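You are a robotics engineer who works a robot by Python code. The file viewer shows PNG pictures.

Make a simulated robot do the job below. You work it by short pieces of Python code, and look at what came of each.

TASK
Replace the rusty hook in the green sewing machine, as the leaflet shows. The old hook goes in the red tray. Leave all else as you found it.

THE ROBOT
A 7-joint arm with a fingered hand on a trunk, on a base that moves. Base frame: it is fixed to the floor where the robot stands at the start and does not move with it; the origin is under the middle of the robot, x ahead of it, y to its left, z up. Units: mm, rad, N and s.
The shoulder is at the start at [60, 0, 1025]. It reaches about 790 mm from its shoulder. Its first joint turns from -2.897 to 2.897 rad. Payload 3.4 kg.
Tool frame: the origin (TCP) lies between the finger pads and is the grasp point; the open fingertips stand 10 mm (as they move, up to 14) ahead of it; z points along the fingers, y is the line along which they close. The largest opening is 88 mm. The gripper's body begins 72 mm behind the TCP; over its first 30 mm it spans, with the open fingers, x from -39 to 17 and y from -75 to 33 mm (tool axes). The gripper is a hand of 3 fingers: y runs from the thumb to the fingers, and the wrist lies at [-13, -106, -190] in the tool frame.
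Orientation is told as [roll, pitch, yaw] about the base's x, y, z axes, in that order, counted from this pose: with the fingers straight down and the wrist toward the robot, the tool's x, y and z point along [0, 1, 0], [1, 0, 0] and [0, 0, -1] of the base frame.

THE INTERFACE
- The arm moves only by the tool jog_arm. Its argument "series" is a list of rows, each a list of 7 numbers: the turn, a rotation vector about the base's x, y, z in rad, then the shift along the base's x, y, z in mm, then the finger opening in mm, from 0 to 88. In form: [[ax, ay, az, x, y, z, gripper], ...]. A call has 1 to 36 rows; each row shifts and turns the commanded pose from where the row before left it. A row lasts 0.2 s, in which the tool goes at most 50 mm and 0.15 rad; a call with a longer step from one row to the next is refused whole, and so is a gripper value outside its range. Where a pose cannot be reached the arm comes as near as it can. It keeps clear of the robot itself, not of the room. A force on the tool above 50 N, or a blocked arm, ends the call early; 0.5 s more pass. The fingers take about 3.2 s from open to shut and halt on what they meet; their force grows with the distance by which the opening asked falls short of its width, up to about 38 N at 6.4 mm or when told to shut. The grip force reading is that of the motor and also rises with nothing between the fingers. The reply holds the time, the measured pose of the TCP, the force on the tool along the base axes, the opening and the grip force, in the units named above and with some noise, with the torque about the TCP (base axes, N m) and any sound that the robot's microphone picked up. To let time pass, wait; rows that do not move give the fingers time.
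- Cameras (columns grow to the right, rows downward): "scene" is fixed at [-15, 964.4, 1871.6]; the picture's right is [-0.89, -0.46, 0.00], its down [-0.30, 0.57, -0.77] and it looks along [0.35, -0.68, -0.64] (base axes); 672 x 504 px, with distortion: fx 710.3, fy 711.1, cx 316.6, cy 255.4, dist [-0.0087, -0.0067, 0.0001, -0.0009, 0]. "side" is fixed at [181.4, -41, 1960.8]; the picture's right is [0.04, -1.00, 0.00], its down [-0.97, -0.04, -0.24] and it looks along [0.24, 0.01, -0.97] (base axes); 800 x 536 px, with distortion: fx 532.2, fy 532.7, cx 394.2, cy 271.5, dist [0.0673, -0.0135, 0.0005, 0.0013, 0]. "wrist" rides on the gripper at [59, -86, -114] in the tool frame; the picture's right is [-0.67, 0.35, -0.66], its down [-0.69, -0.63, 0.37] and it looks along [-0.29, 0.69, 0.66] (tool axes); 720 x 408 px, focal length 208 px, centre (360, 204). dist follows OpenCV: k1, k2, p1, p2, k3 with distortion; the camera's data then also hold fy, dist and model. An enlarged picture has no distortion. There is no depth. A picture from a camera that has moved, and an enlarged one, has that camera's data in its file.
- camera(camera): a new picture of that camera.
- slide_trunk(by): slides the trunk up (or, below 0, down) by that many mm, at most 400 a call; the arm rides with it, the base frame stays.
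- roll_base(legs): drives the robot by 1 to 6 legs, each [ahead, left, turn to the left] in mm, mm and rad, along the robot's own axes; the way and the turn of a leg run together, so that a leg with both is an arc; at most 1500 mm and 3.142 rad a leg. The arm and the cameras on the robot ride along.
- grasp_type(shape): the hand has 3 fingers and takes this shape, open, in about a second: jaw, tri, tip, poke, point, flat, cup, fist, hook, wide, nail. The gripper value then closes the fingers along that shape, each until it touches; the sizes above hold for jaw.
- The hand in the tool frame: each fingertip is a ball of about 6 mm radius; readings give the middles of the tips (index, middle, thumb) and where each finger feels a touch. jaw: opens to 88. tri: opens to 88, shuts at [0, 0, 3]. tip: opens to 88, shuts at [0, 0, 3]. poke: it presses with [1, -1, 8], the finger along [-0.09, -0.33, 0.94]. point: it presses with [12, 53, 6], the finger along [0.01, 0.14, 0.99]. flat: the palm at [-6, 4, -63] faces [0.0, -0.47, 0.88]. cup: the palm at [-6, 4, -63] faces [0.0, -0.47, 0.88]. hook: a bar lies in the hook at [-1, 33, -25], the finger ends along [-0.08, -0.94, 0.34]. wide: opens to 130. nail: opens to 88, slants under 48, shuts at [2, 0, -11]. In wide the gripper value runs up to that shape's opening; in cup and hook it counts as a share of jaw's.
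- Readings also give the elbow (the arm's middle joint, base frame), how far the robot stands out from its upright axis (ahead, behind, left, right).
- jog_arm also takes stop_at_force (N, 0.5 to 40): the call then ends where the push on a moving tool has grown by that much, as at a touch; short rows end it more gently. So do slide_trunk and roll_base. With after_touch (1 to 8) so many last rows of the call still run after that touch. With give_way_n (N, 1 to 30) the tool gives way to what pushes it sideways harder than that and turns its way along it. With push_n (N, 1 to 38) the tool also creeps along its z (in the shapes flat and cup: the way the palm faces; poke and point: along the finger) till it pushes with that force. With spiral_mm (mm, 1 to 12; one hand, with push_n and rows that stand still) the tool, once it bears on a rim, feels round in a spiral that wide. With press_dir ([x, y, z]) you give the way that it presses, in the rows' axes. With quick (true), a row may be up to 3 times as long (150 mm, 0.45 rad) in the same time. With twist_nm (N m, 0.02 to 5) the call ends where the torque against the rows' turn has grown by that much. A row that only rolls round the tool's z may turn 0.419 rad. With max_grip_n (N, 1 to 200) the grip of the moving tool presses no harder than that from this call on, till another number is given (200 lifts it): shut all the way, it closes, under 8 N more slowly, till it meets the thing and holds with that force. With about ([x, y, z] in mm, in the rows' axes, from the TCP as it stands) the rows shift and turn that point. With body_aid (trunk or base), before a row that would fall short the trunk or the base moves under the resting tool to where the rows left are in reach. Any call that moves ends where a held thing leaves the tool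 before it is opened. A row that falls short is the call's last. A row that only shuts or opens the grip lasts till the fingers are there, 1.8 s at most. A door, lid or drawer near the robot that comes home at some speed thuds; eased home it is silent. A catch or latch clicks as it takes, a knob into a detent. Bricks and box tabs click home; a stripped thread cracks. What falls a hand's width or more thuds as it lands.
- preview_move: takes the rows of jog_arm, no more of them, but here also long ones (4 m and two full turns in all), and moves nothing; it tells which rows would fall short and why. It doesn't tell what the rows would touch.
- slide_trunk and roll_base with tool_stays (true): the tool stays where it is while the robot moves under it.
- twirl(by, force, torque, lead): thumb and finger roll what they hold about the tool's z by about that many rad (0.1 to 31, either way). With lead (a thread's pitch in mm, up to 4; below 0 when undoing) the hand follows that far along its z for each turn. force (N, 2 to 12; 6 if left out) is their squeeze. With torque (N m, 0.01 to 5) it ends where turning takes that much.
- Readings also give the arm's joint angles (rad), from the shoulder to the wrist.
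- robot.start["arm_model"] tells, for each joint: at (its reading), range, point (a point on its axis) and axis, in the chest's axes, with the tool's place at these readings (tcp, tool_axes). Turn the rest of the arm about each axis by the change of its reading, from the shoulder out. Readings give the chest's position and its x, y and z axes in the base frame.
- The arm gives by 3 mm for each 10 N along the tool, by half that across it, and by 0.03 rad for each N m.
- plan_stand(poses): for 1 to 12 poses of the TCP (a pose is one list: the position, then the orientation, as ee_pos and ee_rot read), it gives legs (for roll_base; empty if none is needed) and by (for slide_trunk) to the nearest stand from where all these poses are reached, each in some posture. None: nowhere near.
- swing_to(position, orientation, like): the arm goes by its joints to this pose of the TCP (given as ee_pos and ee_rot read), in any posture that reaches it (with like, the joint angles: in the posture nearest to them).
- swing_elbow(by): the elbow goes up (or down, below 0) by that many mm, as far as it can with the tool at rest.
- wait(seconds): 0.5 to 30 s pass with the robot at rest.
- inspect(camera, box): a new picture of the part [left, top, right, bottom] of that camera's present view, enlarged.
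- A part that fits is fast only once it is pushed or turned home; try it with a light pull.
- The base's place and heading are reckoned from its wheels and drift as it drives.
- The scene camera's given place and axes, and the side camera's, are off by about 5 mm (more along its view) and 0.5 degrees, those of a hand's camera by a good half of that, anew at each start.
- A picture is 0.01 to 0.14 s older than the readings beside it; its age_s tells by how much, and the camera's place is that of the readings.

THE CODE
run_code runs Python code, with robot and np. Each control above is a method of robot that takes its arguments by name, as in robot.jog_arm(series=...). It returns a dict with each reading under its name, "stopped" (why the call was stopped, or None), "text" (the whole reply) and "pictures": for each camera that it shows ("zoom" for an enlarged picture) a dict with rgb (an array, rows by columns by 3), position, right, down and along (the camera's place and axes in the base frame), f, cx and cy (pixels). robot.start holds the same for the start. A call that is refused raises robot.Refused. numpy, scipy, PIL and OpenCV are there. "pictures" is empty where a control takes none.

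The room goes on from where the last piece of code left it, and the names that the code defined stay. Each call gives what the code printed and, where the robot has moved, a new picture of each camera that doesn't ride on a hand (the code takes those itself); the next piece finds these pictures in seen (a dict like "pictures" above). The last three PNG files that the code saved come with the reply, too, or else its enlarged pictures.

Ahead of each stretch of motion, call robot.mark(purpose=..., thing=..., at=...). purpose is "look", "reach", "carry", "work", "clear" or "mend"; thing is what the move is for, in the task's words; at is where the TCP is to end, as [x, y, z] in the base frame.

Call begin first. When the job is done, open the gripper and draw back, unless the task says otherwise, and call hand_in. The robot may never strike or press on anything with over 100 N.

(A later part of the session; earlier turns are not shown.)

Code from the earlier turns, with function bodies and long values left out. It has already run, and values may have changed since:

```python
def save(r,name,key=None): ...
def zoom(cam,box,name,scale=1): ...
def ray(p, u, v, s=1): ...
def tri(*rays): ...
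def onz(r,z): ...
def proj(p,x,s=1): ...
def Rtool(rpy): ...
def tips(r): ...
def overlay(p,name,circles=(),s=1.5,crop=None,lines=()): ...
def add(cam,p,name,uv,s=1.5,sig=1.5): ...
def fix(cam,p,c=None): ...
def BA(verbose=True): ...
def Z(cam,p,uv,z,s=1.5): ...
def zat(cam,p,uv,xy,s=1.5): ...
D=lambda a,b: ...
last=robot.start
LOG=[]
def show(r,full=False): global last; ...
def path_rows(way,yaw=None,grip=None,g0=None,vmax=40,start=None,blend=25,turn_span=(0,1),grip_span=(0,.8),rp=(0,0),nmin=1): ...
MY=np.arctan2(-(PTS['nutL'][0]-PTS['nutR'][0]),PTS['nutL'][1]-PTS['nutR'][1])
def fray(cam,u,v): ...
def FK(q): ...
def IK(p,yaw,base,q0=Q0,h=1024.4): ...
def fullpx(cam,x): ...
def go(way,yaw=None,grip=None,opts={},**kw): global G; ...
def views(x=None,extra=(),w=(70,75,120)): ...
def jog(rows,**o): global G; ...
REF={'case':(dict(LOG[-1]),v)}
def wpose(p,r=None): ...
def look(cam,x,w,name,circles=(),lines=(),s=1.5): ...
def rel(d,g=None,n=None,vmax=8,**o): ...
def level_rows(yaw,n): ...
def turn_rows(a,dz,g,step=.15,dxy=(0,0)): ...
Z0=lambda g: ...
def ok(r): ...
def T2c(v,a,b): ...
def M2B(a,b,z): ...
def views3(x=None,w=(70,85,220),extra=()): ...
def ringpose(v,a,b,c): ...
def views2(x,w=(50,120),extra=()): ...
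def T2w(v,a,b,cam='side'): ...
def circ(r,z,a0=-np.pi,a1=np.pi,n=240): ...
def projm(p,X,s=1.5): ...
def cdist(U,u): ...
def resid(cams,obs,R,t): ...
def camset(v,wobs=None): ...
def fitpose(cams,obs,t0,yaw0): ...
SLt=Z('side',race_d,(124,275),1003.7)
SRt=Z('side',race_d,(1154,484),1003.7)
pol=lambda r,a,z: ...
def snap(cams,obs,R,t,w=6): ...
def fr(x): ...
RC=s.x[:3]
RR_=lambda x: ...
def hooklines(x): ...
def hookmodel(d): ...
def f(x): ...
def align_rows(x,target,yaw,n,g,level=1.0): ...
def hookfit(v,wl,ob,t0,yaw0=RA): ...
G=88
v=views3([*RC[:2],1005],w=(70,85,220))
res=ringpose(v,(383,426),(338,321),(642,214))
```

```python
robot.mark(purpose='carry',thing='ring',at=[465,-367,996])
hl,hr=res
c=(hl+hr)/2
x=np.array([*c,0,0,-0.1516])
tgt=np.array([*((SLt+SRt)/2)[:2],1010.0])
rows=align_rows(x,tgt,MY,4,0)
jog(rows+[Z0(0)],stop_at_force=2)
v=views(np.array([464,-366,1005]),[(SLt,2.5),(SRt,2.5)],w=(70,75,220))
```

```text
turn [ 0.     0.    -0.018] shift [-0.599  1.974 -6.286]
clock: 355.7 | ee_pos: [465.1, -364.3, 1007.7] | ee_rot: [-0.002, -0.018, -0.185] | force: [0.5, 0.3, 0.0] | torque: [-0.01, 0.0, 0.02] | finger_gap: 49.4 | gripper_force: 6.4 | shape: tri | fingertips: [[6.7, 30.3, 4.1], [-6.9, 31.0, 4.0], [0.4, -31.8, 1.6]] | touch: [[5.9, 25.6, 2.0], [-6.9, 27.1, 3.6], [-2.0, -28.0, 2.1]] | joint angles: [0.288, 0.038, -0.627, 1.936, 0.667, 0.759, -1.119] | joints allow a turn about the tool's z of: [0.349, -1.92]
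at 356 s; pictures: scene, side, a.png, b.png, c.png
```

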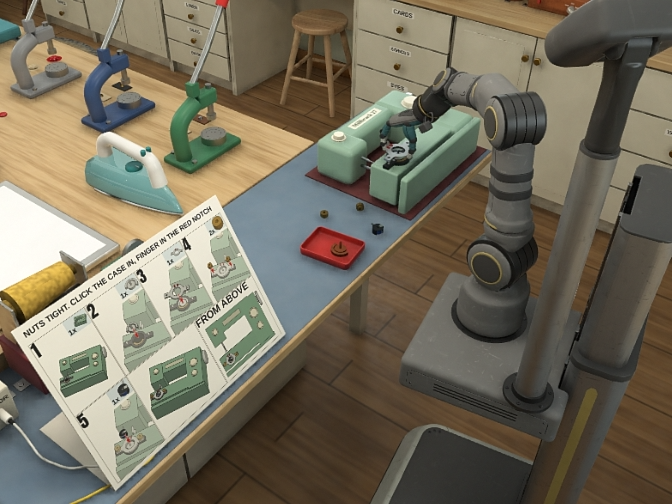

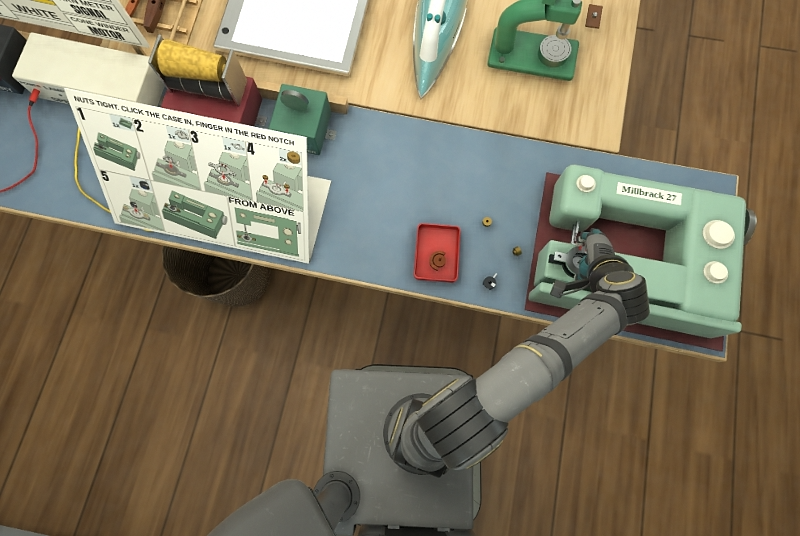

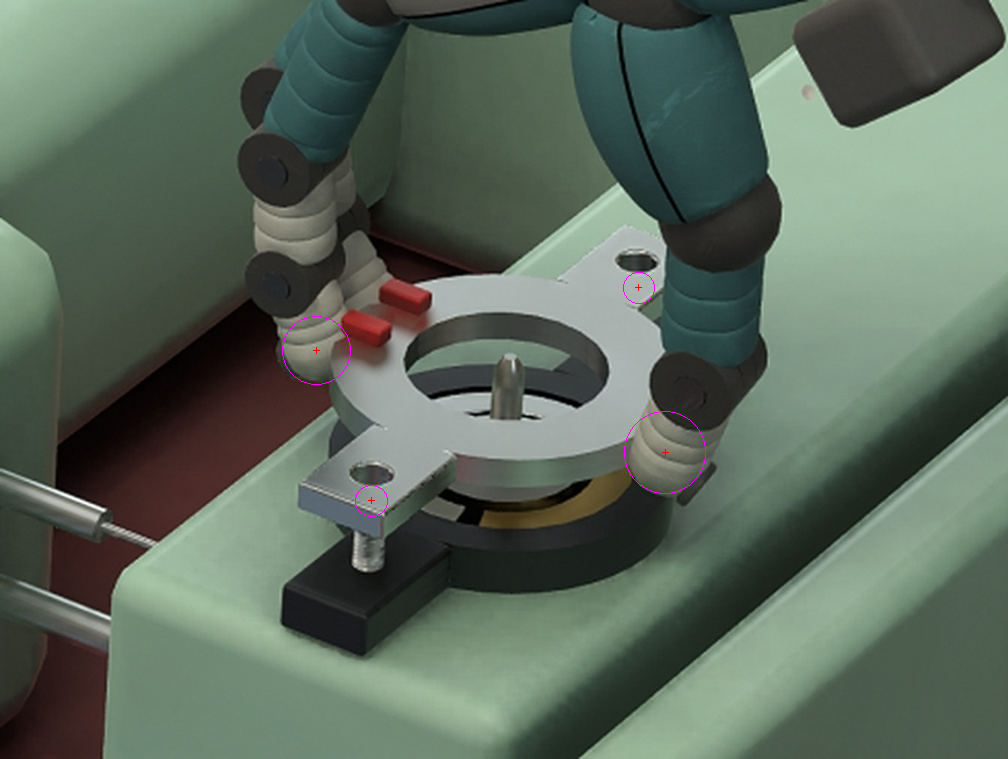

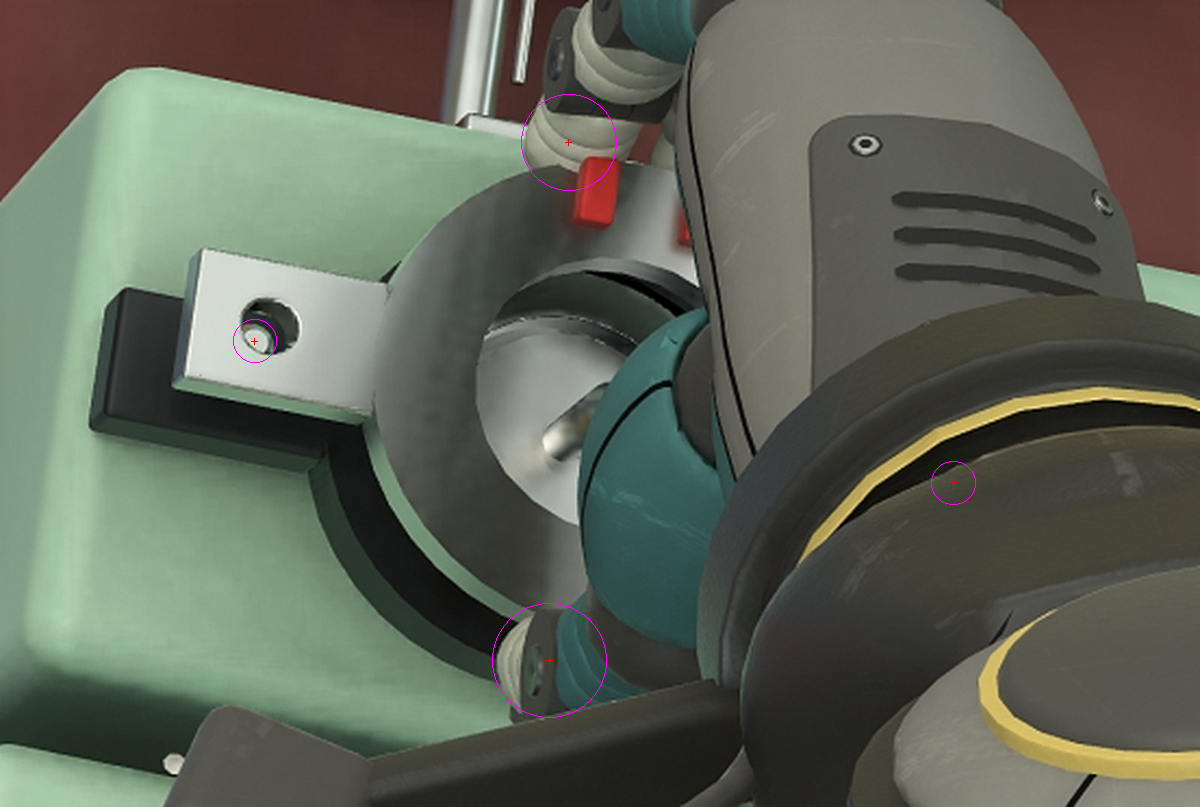

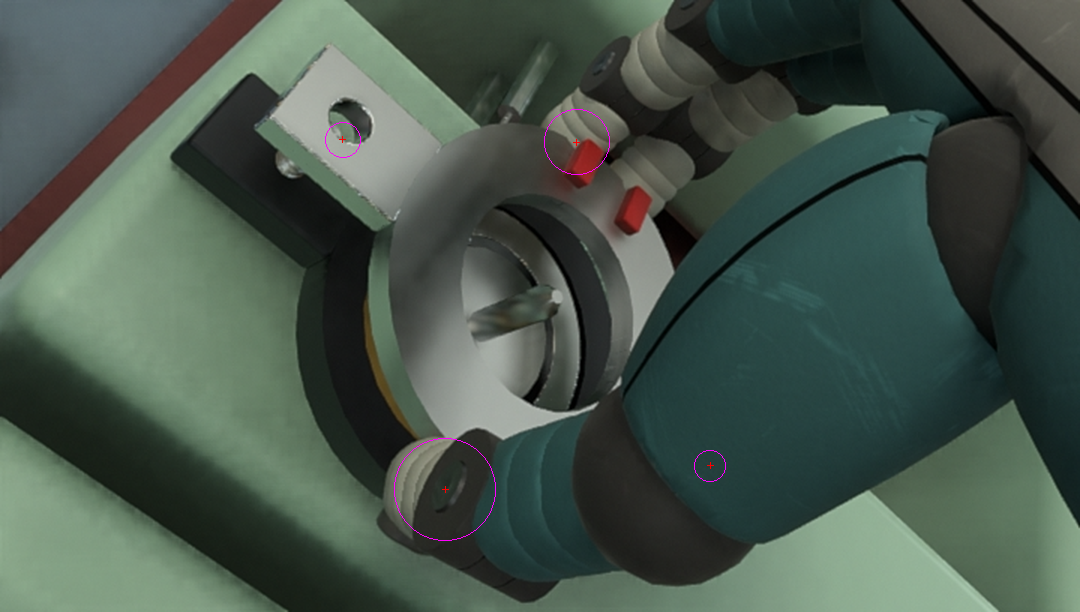

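```python
res=ringpose(v,(371,472),(269,326),(636,261))
print(SLt,SRt)
print(Z('scene',v[0],(636,261),res[0][2]))
```

```text
L [ 471.291 -326.613 1008.82 ] R [ 458.238 -405.641 1008.478] centre [ 464.764 -366.127 1008.649] yaw -0.1636898159701053 roll 0.004279686204559141
[ 470.876 -326.493 1003.7  ] [ 457.35  -405.642 1003.7  ]
[ 458.049 -405.099 1008.82 ]
at 356 s; pictures: none, as the robot has not moved
```

```python
robot.mark(purpose='carry',thing='ring',at=[464.5,-364.3,997])
rows=[[0,0,-0.003,-0.4,0,-0.5,0],[0,0,-0.002,-0.2,0,-1.2,0],[0,0,0,0,0,-2,0],[0,0,0,0,0,-2.5,0],[0,0,0,0,0,-2.5,0],[0,0,0,0,0,-1.5,0],[0,0,0,0,0,-0.5,0],Z0(0)]
jog(rows,stop_at_force=1.5)
v=views(np.array([464,-366,1000]),[(SLt,2.5),(SRt,2.5)],w=(70,75,220))
```

```text
clock: 358.1 | ee_pos: [464.1, -365.1, 997.3] | ee_rot: [-0.002, -0.017, -0.194] | force: [1.7, -0.6, 0.7] | torque: [0.01, 0.0, -0.01] | finger_gap: 49.1 | gripper_force: 6.0 | shape: tri | fingertips: [[6.7, 30.3, 4.1], [-7.0, 30.0, 2.7], [0.4, -31.8, 1.6]] | touch: [[6.5, 26.1, 2.8], [-6.7, 25.9, 3.3], [-0.8, -27.8, 2.7]] | joint angles: [0.29, 0.047, -0.625, 1.963, 0.695, 0.728, -1.145] | joints allow a turn about the tool's z of: [0.349, -1.92] | stopped in row 8: the force on the tool changed by as much as was asked; the commanded pose now lies on the row's line, as far along as the tool got
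at 358 s; pictures: scene, side, a.png, b.png, c.png
```

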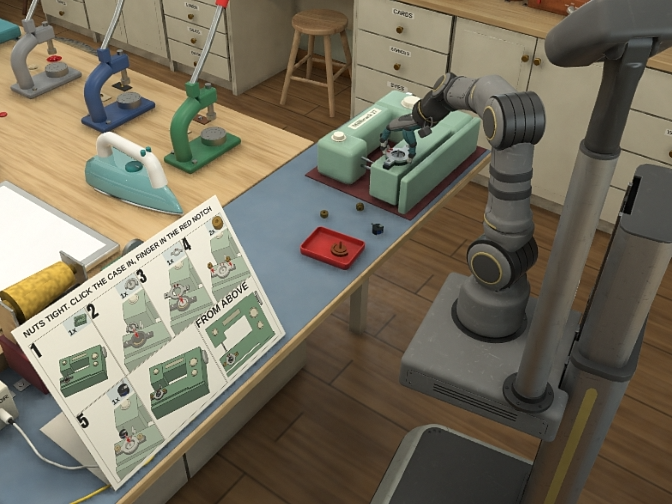

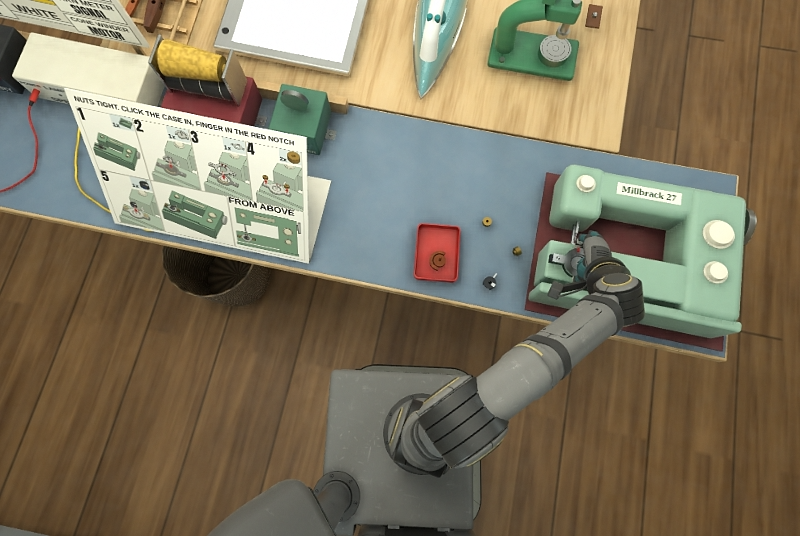

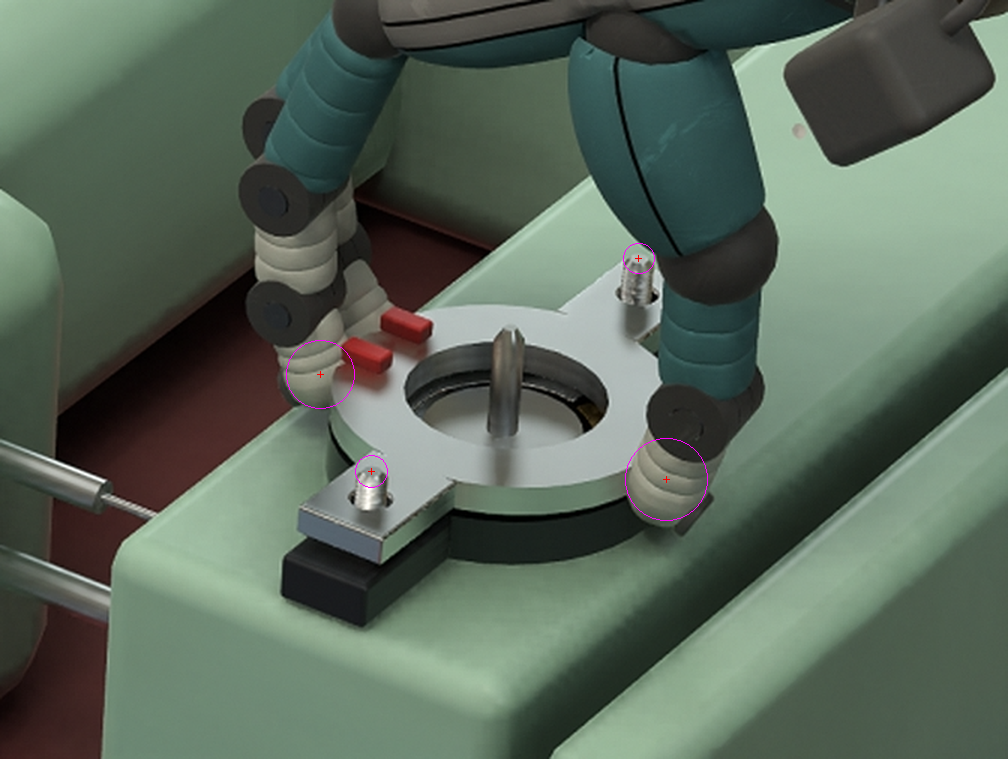

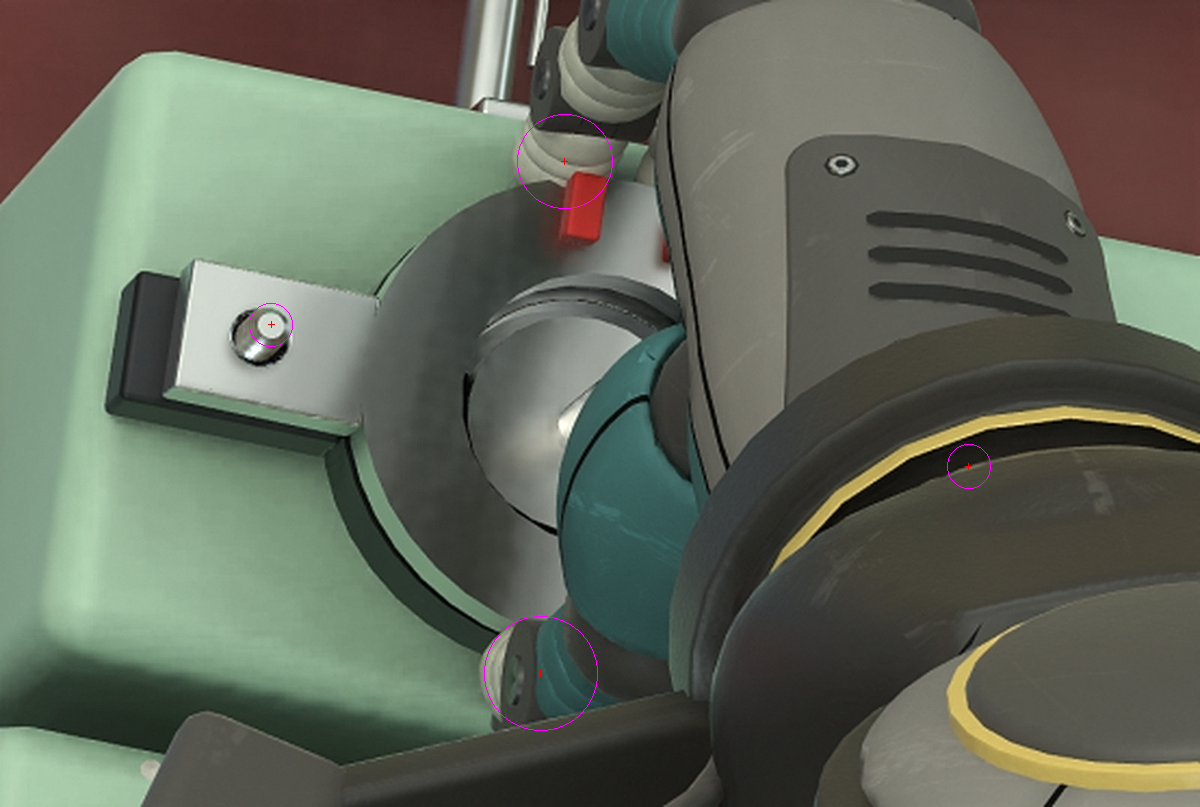

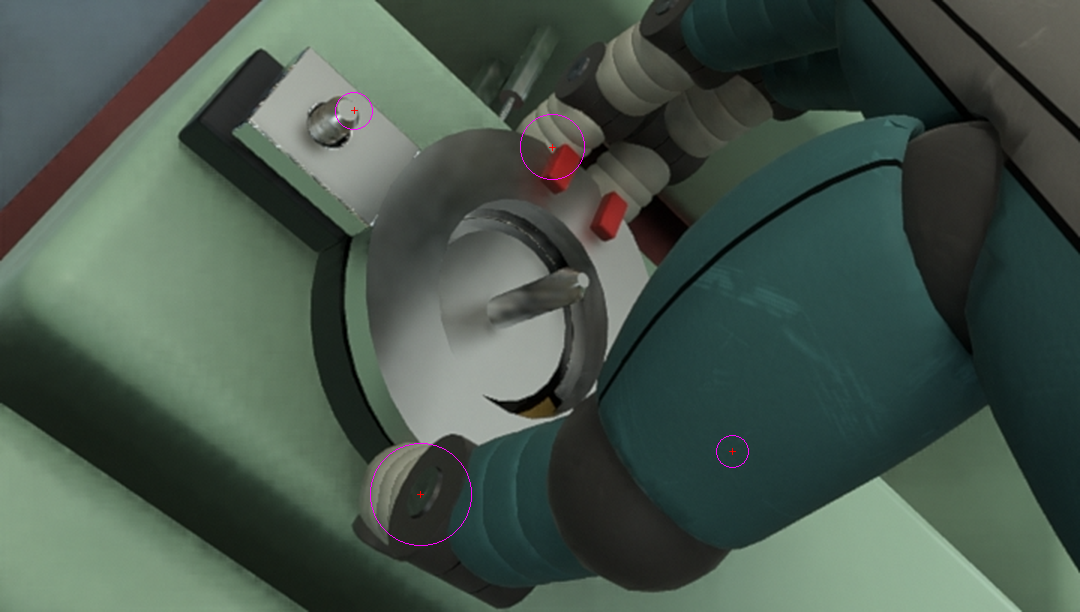

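```python
robot.mark(purpose='clear',thing='ring',at=[464,-365,1040])
jog([Z0(56),[0,0,0,0,0,1,62],[0,0,0,0,0,4,66],[0,0,0,0,0,9,70],[0,0,0,0,1,13,74],[0,0,0,1,2,11,78],[0,0,0,1,2,5,80]])
v=views(np.array([464,-366,1000]),[(SLt,2.5),(SRt,2.5)],w=(70,75,220))
```

```text
clock: 360.5 | ee_pos: [466.3, -359.5, 1040.6] | ee_rot: [-0.002, -0.017, -0.194] | force: [-0.4, -0.4, -0.8] | torque: [-0.05, 0.03, -0.01] | finger_gap: 81.1 | gripper_force: 0.0 | shape: tri | fingertips: [[7.9, 46.9, 4.0], [-7.3, 46.3, 4.5], [0.2, -46.3, 1.8]] | joint angles: [0.272, -0.017, -0.611, 1.88, 0.553, 0.815, -0.983] | joints allow a turn about the tool's z of: [2.793, -1.745]
at 361 s; pictures: scene, side, a.png, b.png, c.png
```

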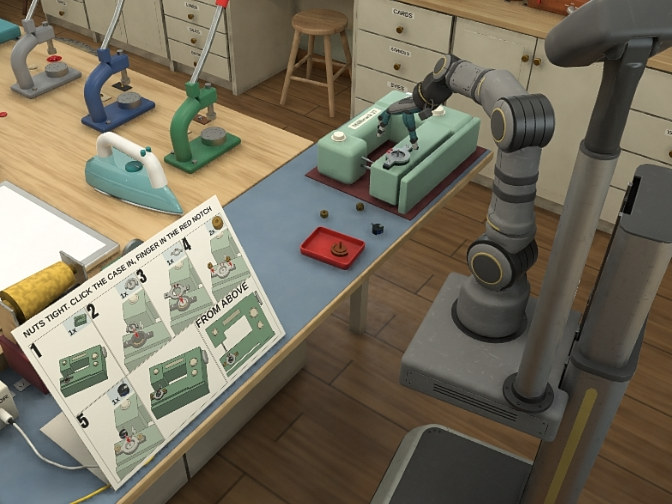

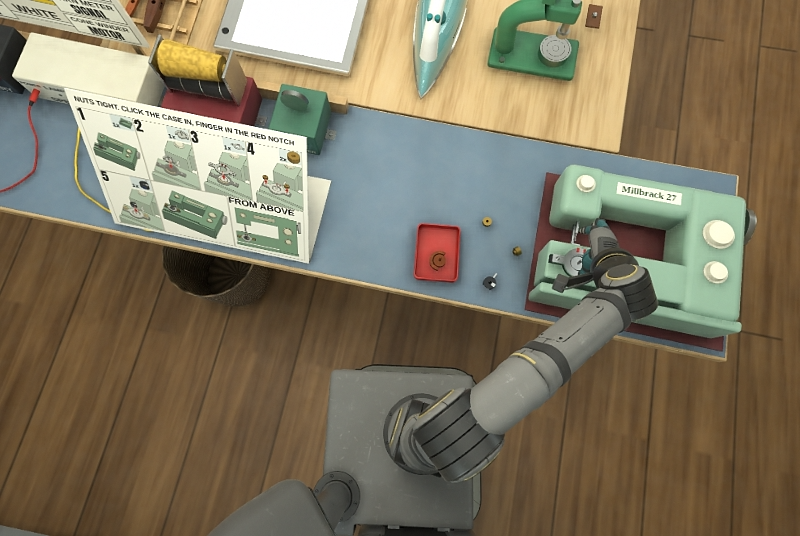

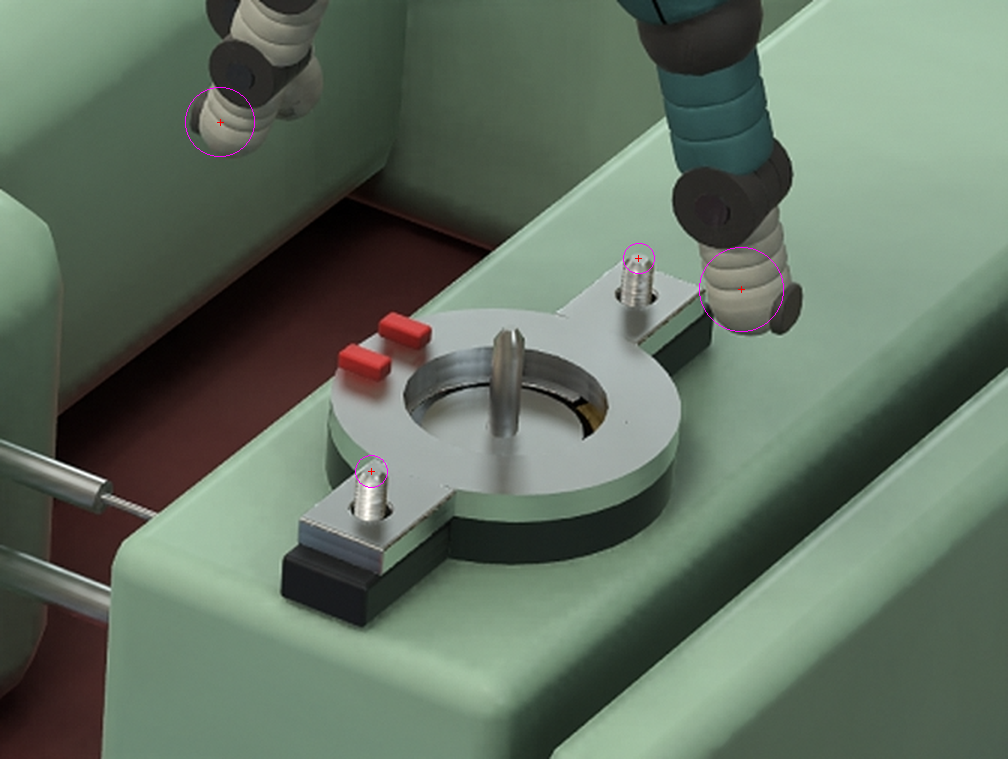

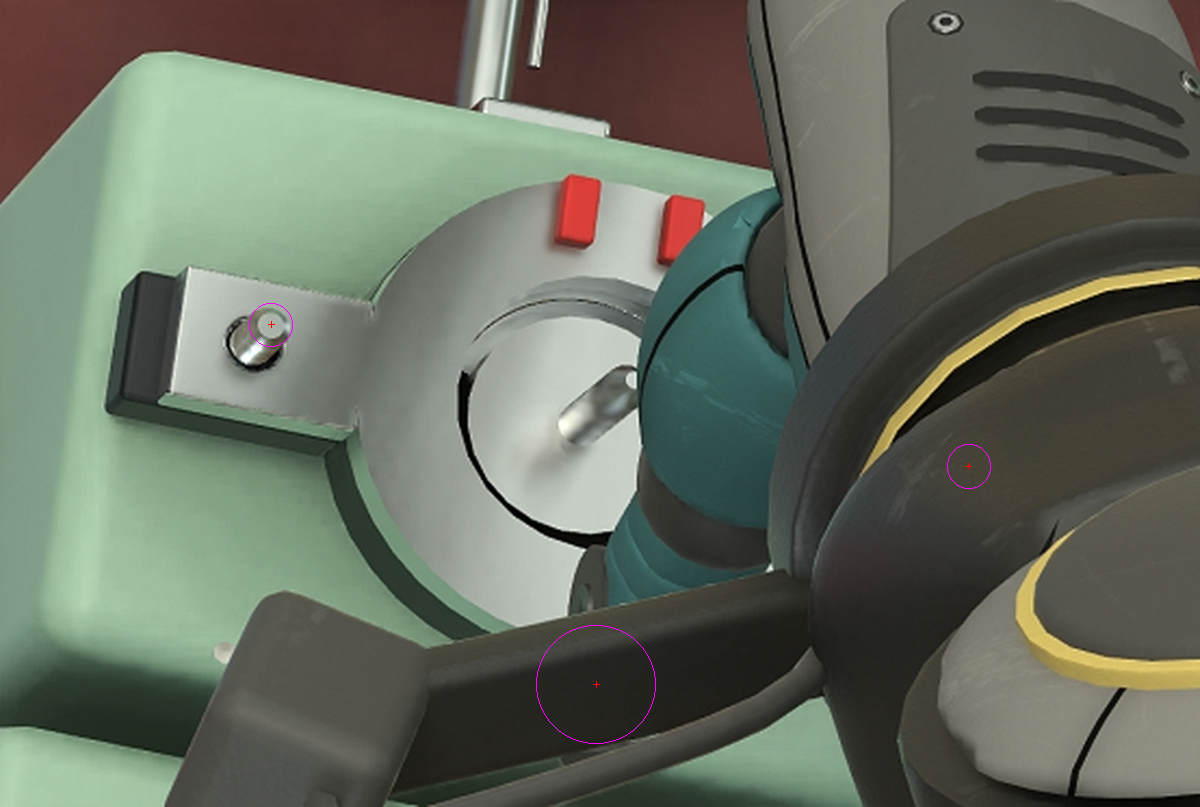

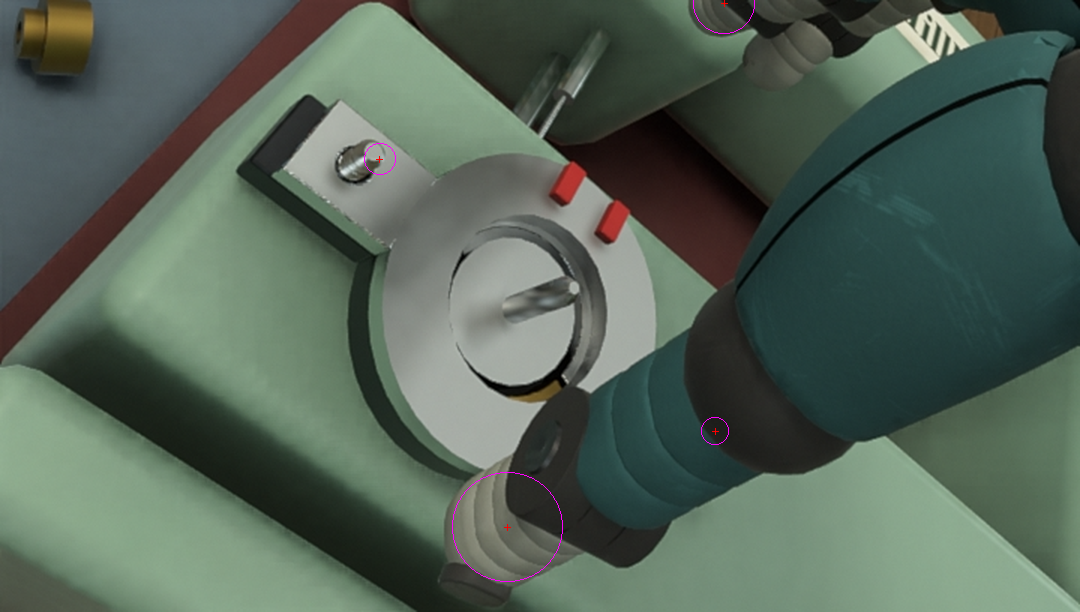

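```python
REF['ring_on']=v
NT=np.array([579.7,-213.7,893])
vn=[look('scene',NT,40,'a.png',[(NT,9.4)]),look('side',NT,45,'b.png',[(NT,9.4)])]
print(REF.keys())
for i,l in enumerate(LOG):
    if l.get('shape')=='tip' or 'shape: tip' in l['text']: print(i,l['clock'],l['ee_pos'],l['ee_rot'],l['finger_gap'],l['gripper_force'],l['force'])
```

```text
dict_keys(['case', 'case_up', 'case_down', 'nutL_open', 'nutR_down', 'ring', 'ring_up', 'hook_above', 'hook', 'hook_up', 'new_up', 'ring_on'])
1 2.4 [356.6, -406.1, 1188.0] [0.0, -0.002, 0.001] 87.8 0.1 [0.3, 0.2, -0.6]
2 4.8 [463.6, -364.7, 1030.3] [0.002, 0.001, 0.845] 34.2 0.0 [0.6, 0.6, -0.3]
3 6.2 [464.3, -366.9, 1009.5] [0.002, 0.001, 0.843] 34.5 0.1 [0.2, 1.0, -0.2]
4 8.3 [465.5, -367.1, 1006.6] [0.003, -0.001, 0.845] 34.9 0.1 [-0.8, -0.1, 0.7]
5 10.1 [465.0, -366.7, 1006.3] [0.001, 0.0, 0.843] 21.6 13.7 [0.1, -2.5, 1.2]
6 13.2 [463.0, -365.3, 1042.4] [0.001, 0.0, 0.843] 21.4 6.6 [0.2, 0.1, -0.4]
7 15.8 [445.9, -222.2, 899.3] [0.002, -0.001, 0.4] 21.5 6.2 [0.1, -0.3, -0.3]
8 18.2 [445.4, -219.8, 894.8] [0.002, -0.001, 0.4] 21.4 7.4 [0.8, -0.7, 1.6]
9 19.6 [445.7, -219.8, 894.1] [0.002, -0.001, 0.4] 35.3 0.0 [0.6, -0.2, 0.5]
10 22.0 [471.2, -326.7, 1024.7] [-0.002, 0.001, 0.23] 27.7 0.0 [0.7, 0.2, 0.1]
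11 23.0 [472.3, -327.1, 1006.9] [-0.003, 0.001, 0.23] 26.3 0.2 [0.3, 0.0, -1.2]
12 52.3 [470.4, -327.8, 1008.9] [-0.006, 0.005, 0.217] 16.9 0.0 [0.8, 0.4, 0.3]
13 105.1 [469.8, -328.9, 1016.3] [-0.019, 0.013, 1.609] 14.7 6.8 [0.6, -0.9, -0.1]
14 109.6 [519.3, -219.1, 902.9] [0.002, 0.0, 0.405] 0.1 3.0 [0.2, 0.0, 0.0]
15 112.6 [520.6, -219.5, 889.2] [0.002, 0.001, 0.404] 2.0 14.3 [-0.1, 0.4, 0.9]
16 115.6 [455.0, -408.8, 1024.0] [0.003, -0.006, 0.232] 26.5 0.0 [-0.3, -0.6, -0.3]
17 116.5 [457.3, -404.9, 1008.8] [0.001, -0.004, 0.232] 26.5 0.0 [-0.6, -0.8, -1.0]
18 185.1 [456.5, -405.6, 1012.1] [-0.008, 0.006, 1.1] 21.0 0.1 [0.1, 0.0, -0.2]
19 185.8 [458.1, -405.1, 1007.8] [-0.008, 0.006, 1.1] 21.5 0.1 [0.1, 0.1, 0.3]
20 213.8 [457.7, -406.0, 1016.2] [-0.016, 0.009, 1.094] 16.7 2.8 [-0.1, 1.0, 1.0]
21 215.1 [457.9, -406.8, 1017.7] [-0.016, 0.009, 1.094] 27.3 0.0 [-0.7, 0.4, -0.6]
22 220.9 [456.6, -404.8, 1006.9] [-0.001, -0.002, -1.599] 28.0 0.1 [-0.6, 0.6, 0.3]
23 226.4 [456.8, -404.8, 1008.3] [-0.007, 0.002, 1.003] 14.7 7.6 [-0.5, 0.4, -0.3]
24 230.9 [457.8, -405.0, 1009.4] [0.001, 0.003, -1.594] 24.6 0.1 [-0.2, 0.5, 0.0]
25 236.1 [459.1, -404.7, 1009.3] [0.001, -0.001, 1.003] 13.7 4.1 [1.2, 0.8, 1.3]
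26 240.7 [458.6, -404.3, 1009.1] [-0.003, 0.0, -1.599] 27.3 0.0 [0.0, 0.1, -0.9]
27 246.1 [456.7, -406.4, 1009.1] [0.003, 0.0, 1.005] 12.4 8.4 [1.5, 0.6, 1.7]
28 250.5 [457.0, -406.5, 1009.5] [0.003, 0.003, -1.596] 24.8 0.2 [0.2, 0.8, 0.3]
29 255.7 [457.2, -405.9, 1008.8] [-0.002, 0.004, 1.005] 14.8 8.2 [-0.7, 2.9, 1.3]
30 257.2 [458.0, -405.6, 1010.4] [-0.004, 0.004, 1.005] 15.1 7.8 [0.0, 2.0, 0.2]
31 258.9 [458.9, -405.4, 1031.4] [-0.001, 0.004, 1.004] 13.2 8.3 [0.5, 0.4, 0.5]
32 262.4 [579.8, -212.3, 898.5] [0.0, -0.001, 0.406] 12.7 8.4 [0.7, -1.2, -0.4]
33 265.2 [579.7, -214.0, 889.7] [-0.002, -0.003, 0.404] 12.7 8.3 [-0.4, -0.4, 2.0]
34 267.6 [577.9, -214.7, 930.6] [-0.002, -0.001, 0.404] 36.5 0.1 [1.0, 0.8, -0.1]
53 306.8 [463.5, -364.9, 1017.1] [0.004, -0.002, -0.622] 81.1 0.2 [0.3, -0.1, -0.8]
54 309.0 [461.5, -364.0, 1006.6] [-0.004, 0.002, -0.621] 18.1 4.4 [-0.2, -0.4, 0.6]
55 311.5 [463.7, -365.7, 1004.4] [-0.004, 0.002, -0.621] 1.1 3.3 [0.4, 0.7, 0.0]
56 314.0 [463.7, -366.1, 1029.0] [-0.003, 0.002, -0.621] 0.7 2.8 [0.0, -0.4, -0.4]
57 317.6 [481.4, -108.1, 914.8] [0.004, 0.007, 0.6] 1.2 6.1 [0.2, 0.3, -0.2]
58 318.8 [481.3, -108.2, 914.7] [0.005, 0.006, 0.599] 13.4 0.3 [0.2, 0.6, -0.8]
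59 322.5 [741.5, -19.3, 922.3] [0.0, 0.001, 0.882] 13.4 0.0 [-0.6, -0.4, -0.4]
60 323.9 [738.7, -17.5, 898.4] [0.0, 0.001, 0.882] 13.4 0.0 [-0.9, -0.6, 0.2]
61 324.6 [740.4, -19.0, 899.8] [0.0, 0.001, 0.882] 13.4 0.1 [-0.1, -0.2, 0.5]
62 325.6 [740.5, -19.2, 899.8] [0.0, 0.001, 0.882] 5.8 2.9 [0.4, 0.1, 0.0]
63 326.7 [741.5, -17.5, 912.5] [0.0, 0.001, 0.882] 3.7 2.6 [0.1, 0.3, -0.2]
64 331.1 [462.1, -368.1, 1018.7] [-0.001, 0.002, -0.632] 3.8 2.7 [-0.5, -0.5, -0.4]
65 332.5 [465.5, -366.4, 1012.9] [0.039, -0.079, -0.774] 4.2 2.5 [0.1, 0.4, -0.4]
66 333.9 [463.2, -366.6, 1011.6] [0.039, -0.079, -0.774] 4.3 2.3 [-0.4, -0.6, 1.3]
67 335.6 [462.6, -368.9, 1007.9] [0.04, -0.08, -0.715] 3.7 2.3 [-0.8, -0.8, 1.8]
68 336.5 [462.7, -367.5, 1009.0] [0.041, -0.079, -0.676] 2.7 2.1 [0.1, -0.4, -0.1]
69 337.7 [463.1, -367.0, 1013.3] [-0.098, -0.109, -0.624] 3.2 2.1 [0.2, 0.1, -0.3]
70 339.3 [462.6, -366.1, 1008.8] [-0.098, -0.109, -0.624] 3.7 2.3 [0.2, -0.4, -1.4]
71 340.5 [464.1, -366.0, 1004.4] [-0.068, -0.097, -0.627] 3.7 2.5 [0.1, -0.4, -0.1]
72 343.0 [463.9, -367.0, 1033.0] [-0.067, -0.097, -0.628] 30.0 0.0 [0.0, -0.3, -0.4]
at 361 s; pictures: a.png, b.png
```

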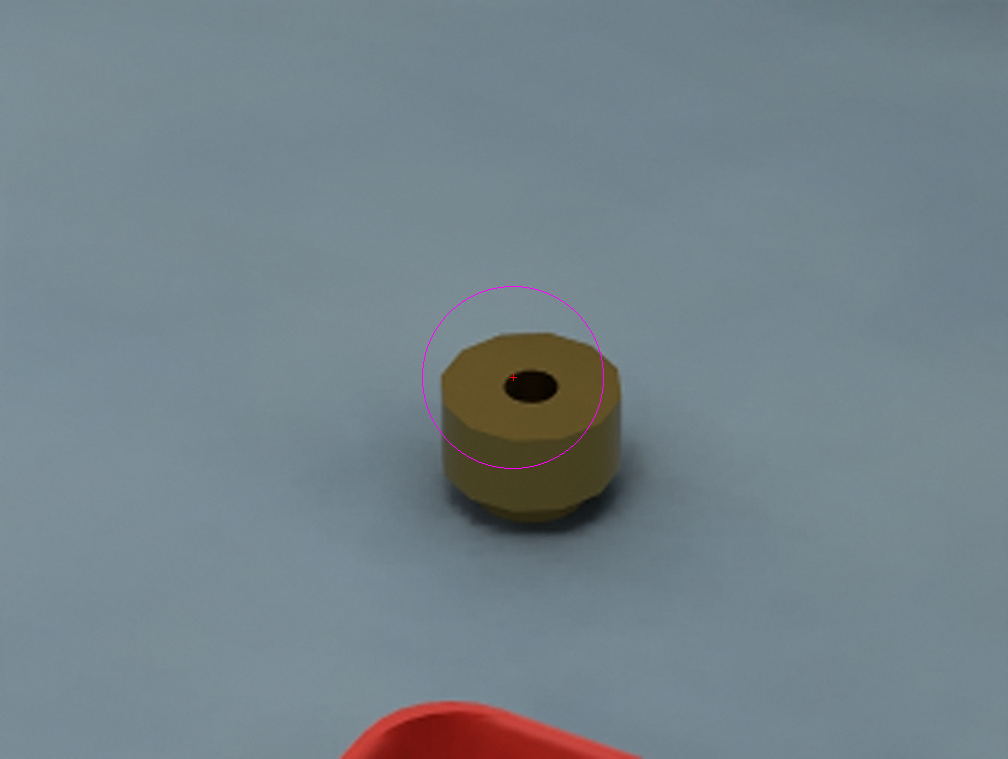

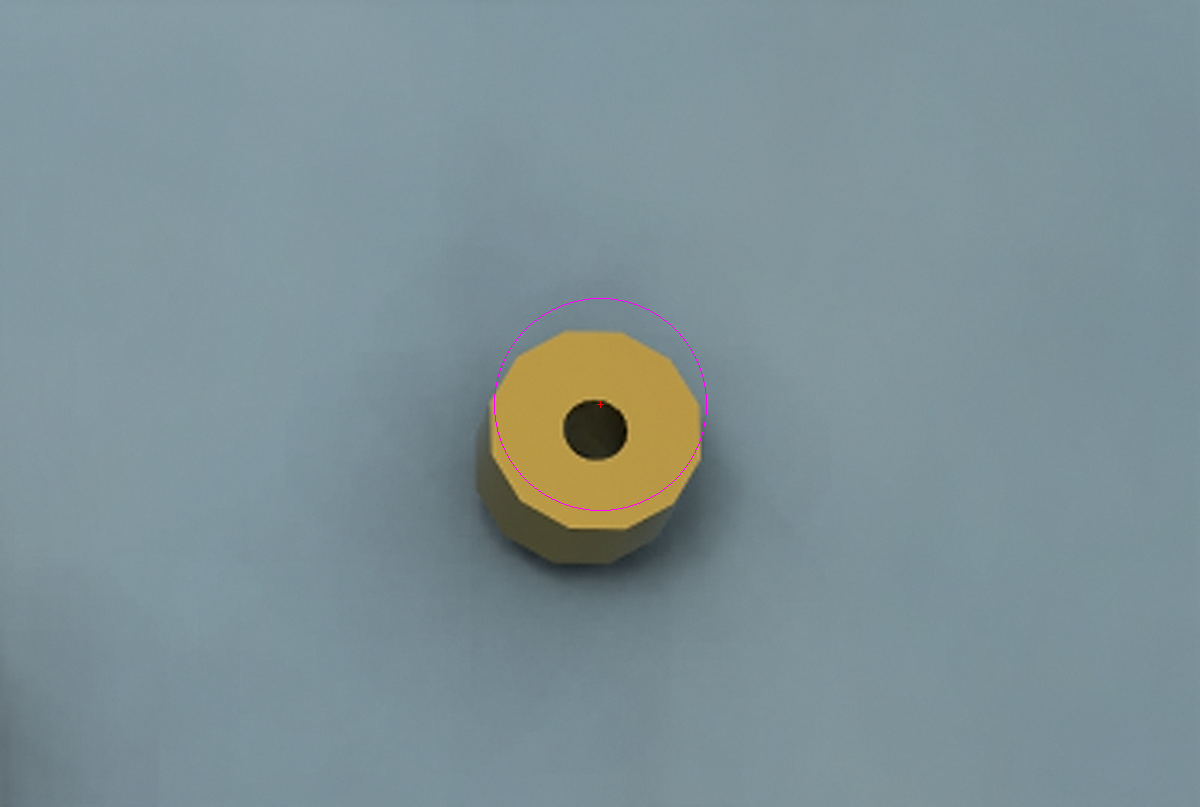

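```python
NT,err=T2c(vn,(531,386),(595,430));print(NT,err)
vs=[(566,331),(623,333),(671,360),(699,406),(700,460),(673,503),(627,528),(569,527),(520,500),(491,453),(490,402),(518,357)]
an=[]
for q in vs:
    p=Z('side',vn[1],q,NT[2])-NT;an.append(np.arctan2(p[1],p[0]))
a0=np.angle(np.mean(np.exp(12j*np.array(an))))/12;print('vertex az',a0,'flats',a0+np.pi/12+np.arange(-2,3)*np.pi/6)
print([ (LOG[i]['fingertips']) for i in (17,23,29,31,33,34)])
```

```text
[ 577.312 -213.221  893.022] [0.05835218464659792, 0.058352184646553354]
vertex az -0.24564889346703866 flats [-1.031 -0.507  0.016  0.54   1.063]
[[[-0.3, 21.1, 3.9], [-7.6, -3.2, -40.5], [0.0, -21.7, 2.6]], [[-0.2, 11.5, 2.9], [-6.8, -2.1, -49.5], [1.1, -12.8, 1.8]], [[0.4, 12.3, 3.1], [-7.4, -2.2, -48.8], [0.8, -14.3, 1.8]], [[1.1, 11.1, 3.0], [-7.4, -2.2, -48.8], [-0.3, -14.7, 1.1]], [[0.4, 11.8, 2.9], [-7.4, -2.2, -48.8], [0.4, -12.8, 1.5]], [[0.0, 25.5, 3.7], [-7.1, -2.7, -39.4], [0.9, -25.5, 3.0]]]
at 361 s; pictures: none, as the robot has not moved
```

```python
robot.mark(purpose='reach',thing='first brass nut',at=[577.3,-213.2,891.2])
show(robot.grasp_type(shape='tip'));G=88
ok(go([[505,-270,1042],[577.3,-213.2,965],[577.3,-213.2,906]],0.54,30,blend=45))
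v=views(NT,[(NT,9.4)],w=(50,60,150))
print(tips(last))
```

```text
clock: 361.4 | ee_pos: [466.2, -359.6, 1040.7] | ee_rot: [-0.002, -0.017, -0.194] | force: [-0.7, 0.1, 1.0] | torque: [-0.04, 0.02, 0.02] | finger_gap: 80.3 | gripper_force: 0.0 | shape: tip | fingertips: [[1.0, 46.5, 3.0], [-8.5, -2.6, -35.0], [-0.2, -50.2, 0.3]] | joint angles: [0.272, -0.017, -0.611, 1.88, 0.553, 0.817, -0.983]
clock: 364.1 | ee_pos: [575.6, -213.2, 906.4] | ee_rot: [-0.003, -0.005, 0.535] | force: [0.3, -0.5, 1.0] | torque: [-0.01, 0.0, -0.04] | finger_gap: 29.0 | gripper_force: 0.1 | shape: tip | fingertips: [[1.0, 20.4, 3.2], [-7.8, -2.9, -40.3], [-0.5, -20.8, 3.1]] | joint angles: [0.216, 0.387, -0.332, 1.845, 0.995, 0.834, -1.707] | joints allow a turn about the tool's z of: [0.698, -2.094]
[[ 592.658 -201.939  903.299]
 [ 576.847 -221.387  946.708]
 [ 557.98  -224.235  903.198]]
at 364 s; pictures: scene, side, a.png, b.png, c.png
```

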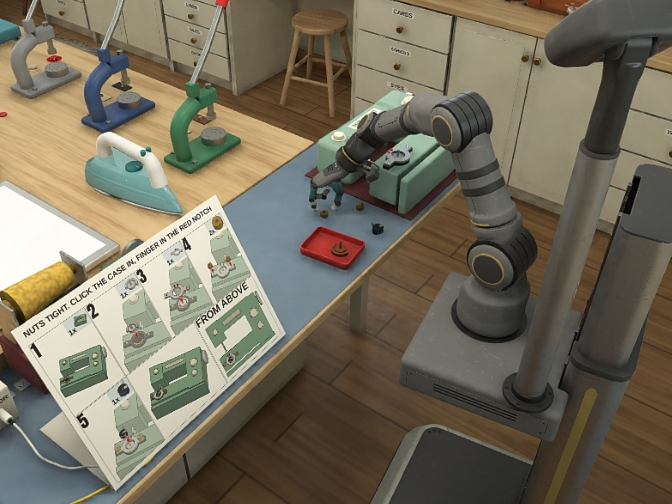

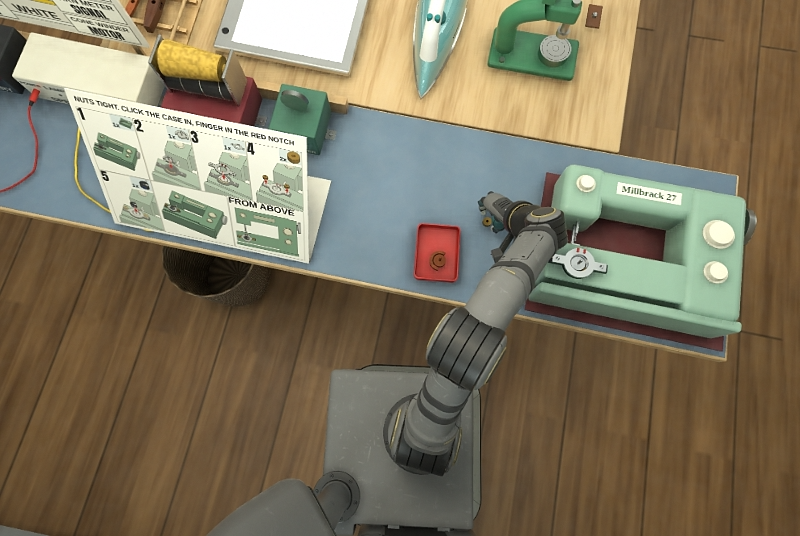

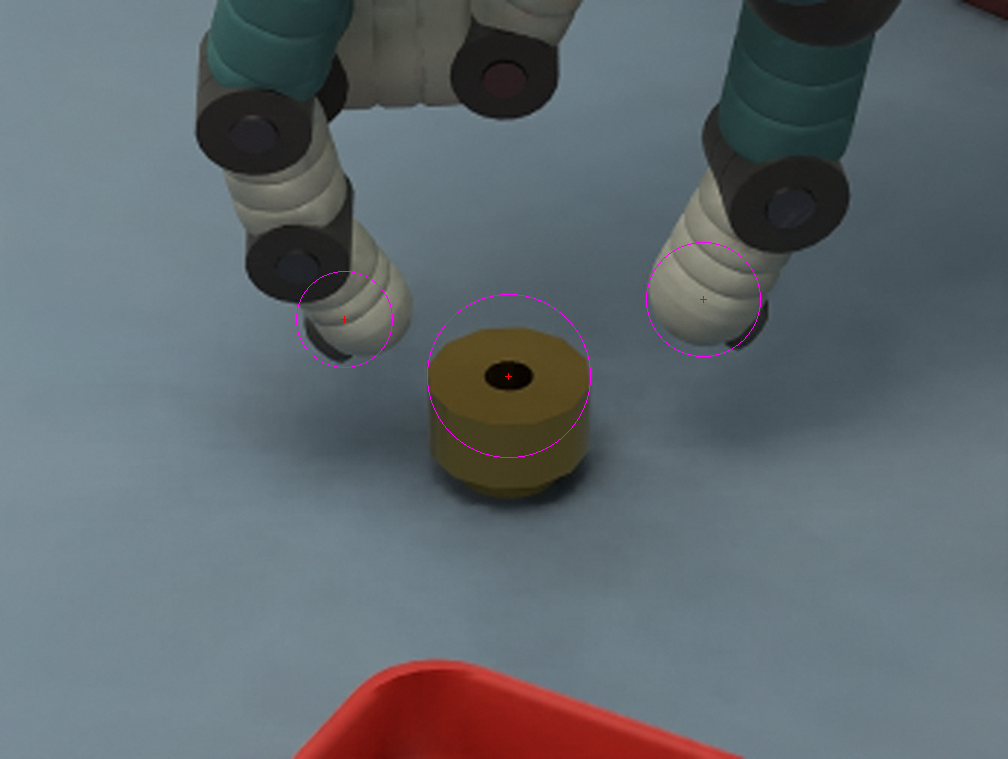

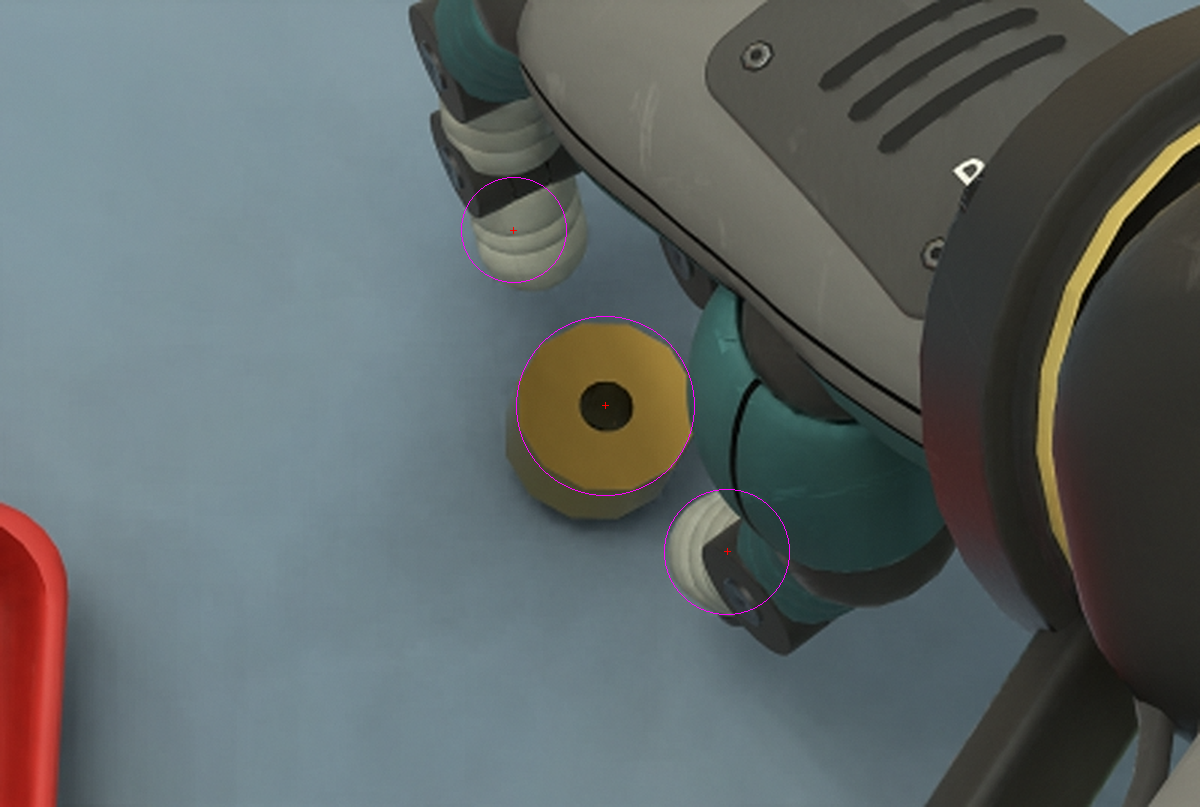

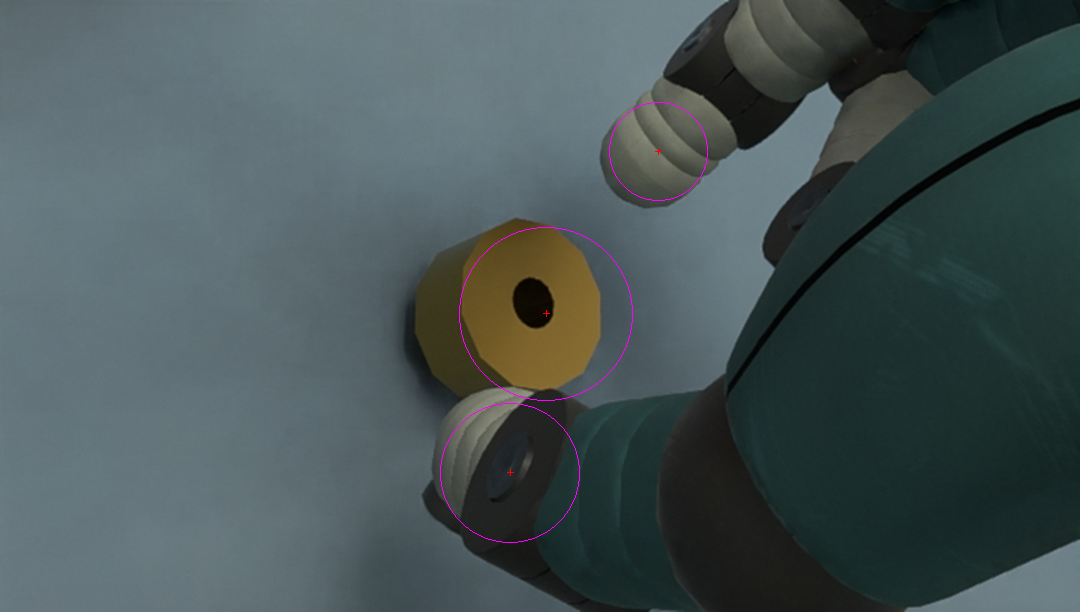

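```python
pi_=T2c(v,(358,304),(530,234));pt_=T2c(v,(704,290),(727,548));print(pi_,pt_,(pi_[0]+pt_[0])/2)
print(Z('wrist',v[2],(533,303),893),NT)
for k in range(2):
    r=robot.inspect(camera='side',box=[0,0,100,60]);print(r.get('ee_pos'))
```

```text
(array([ 591.708, -203.41 ,  904.826]), [0.013554272145781759, 0.013554272145890733]) (array([ 557.81 , -223.912,  904.832]), [0.018698392360887994, 0.018698392361101046]) [ 574.759 -213.661  904.829]
[ 576.247 -211.545  893.   ] [ 577.312 -213.221  893.022]
None
None
at 364 s; pictures: 428_zoom.png, 429_zoom.png
```

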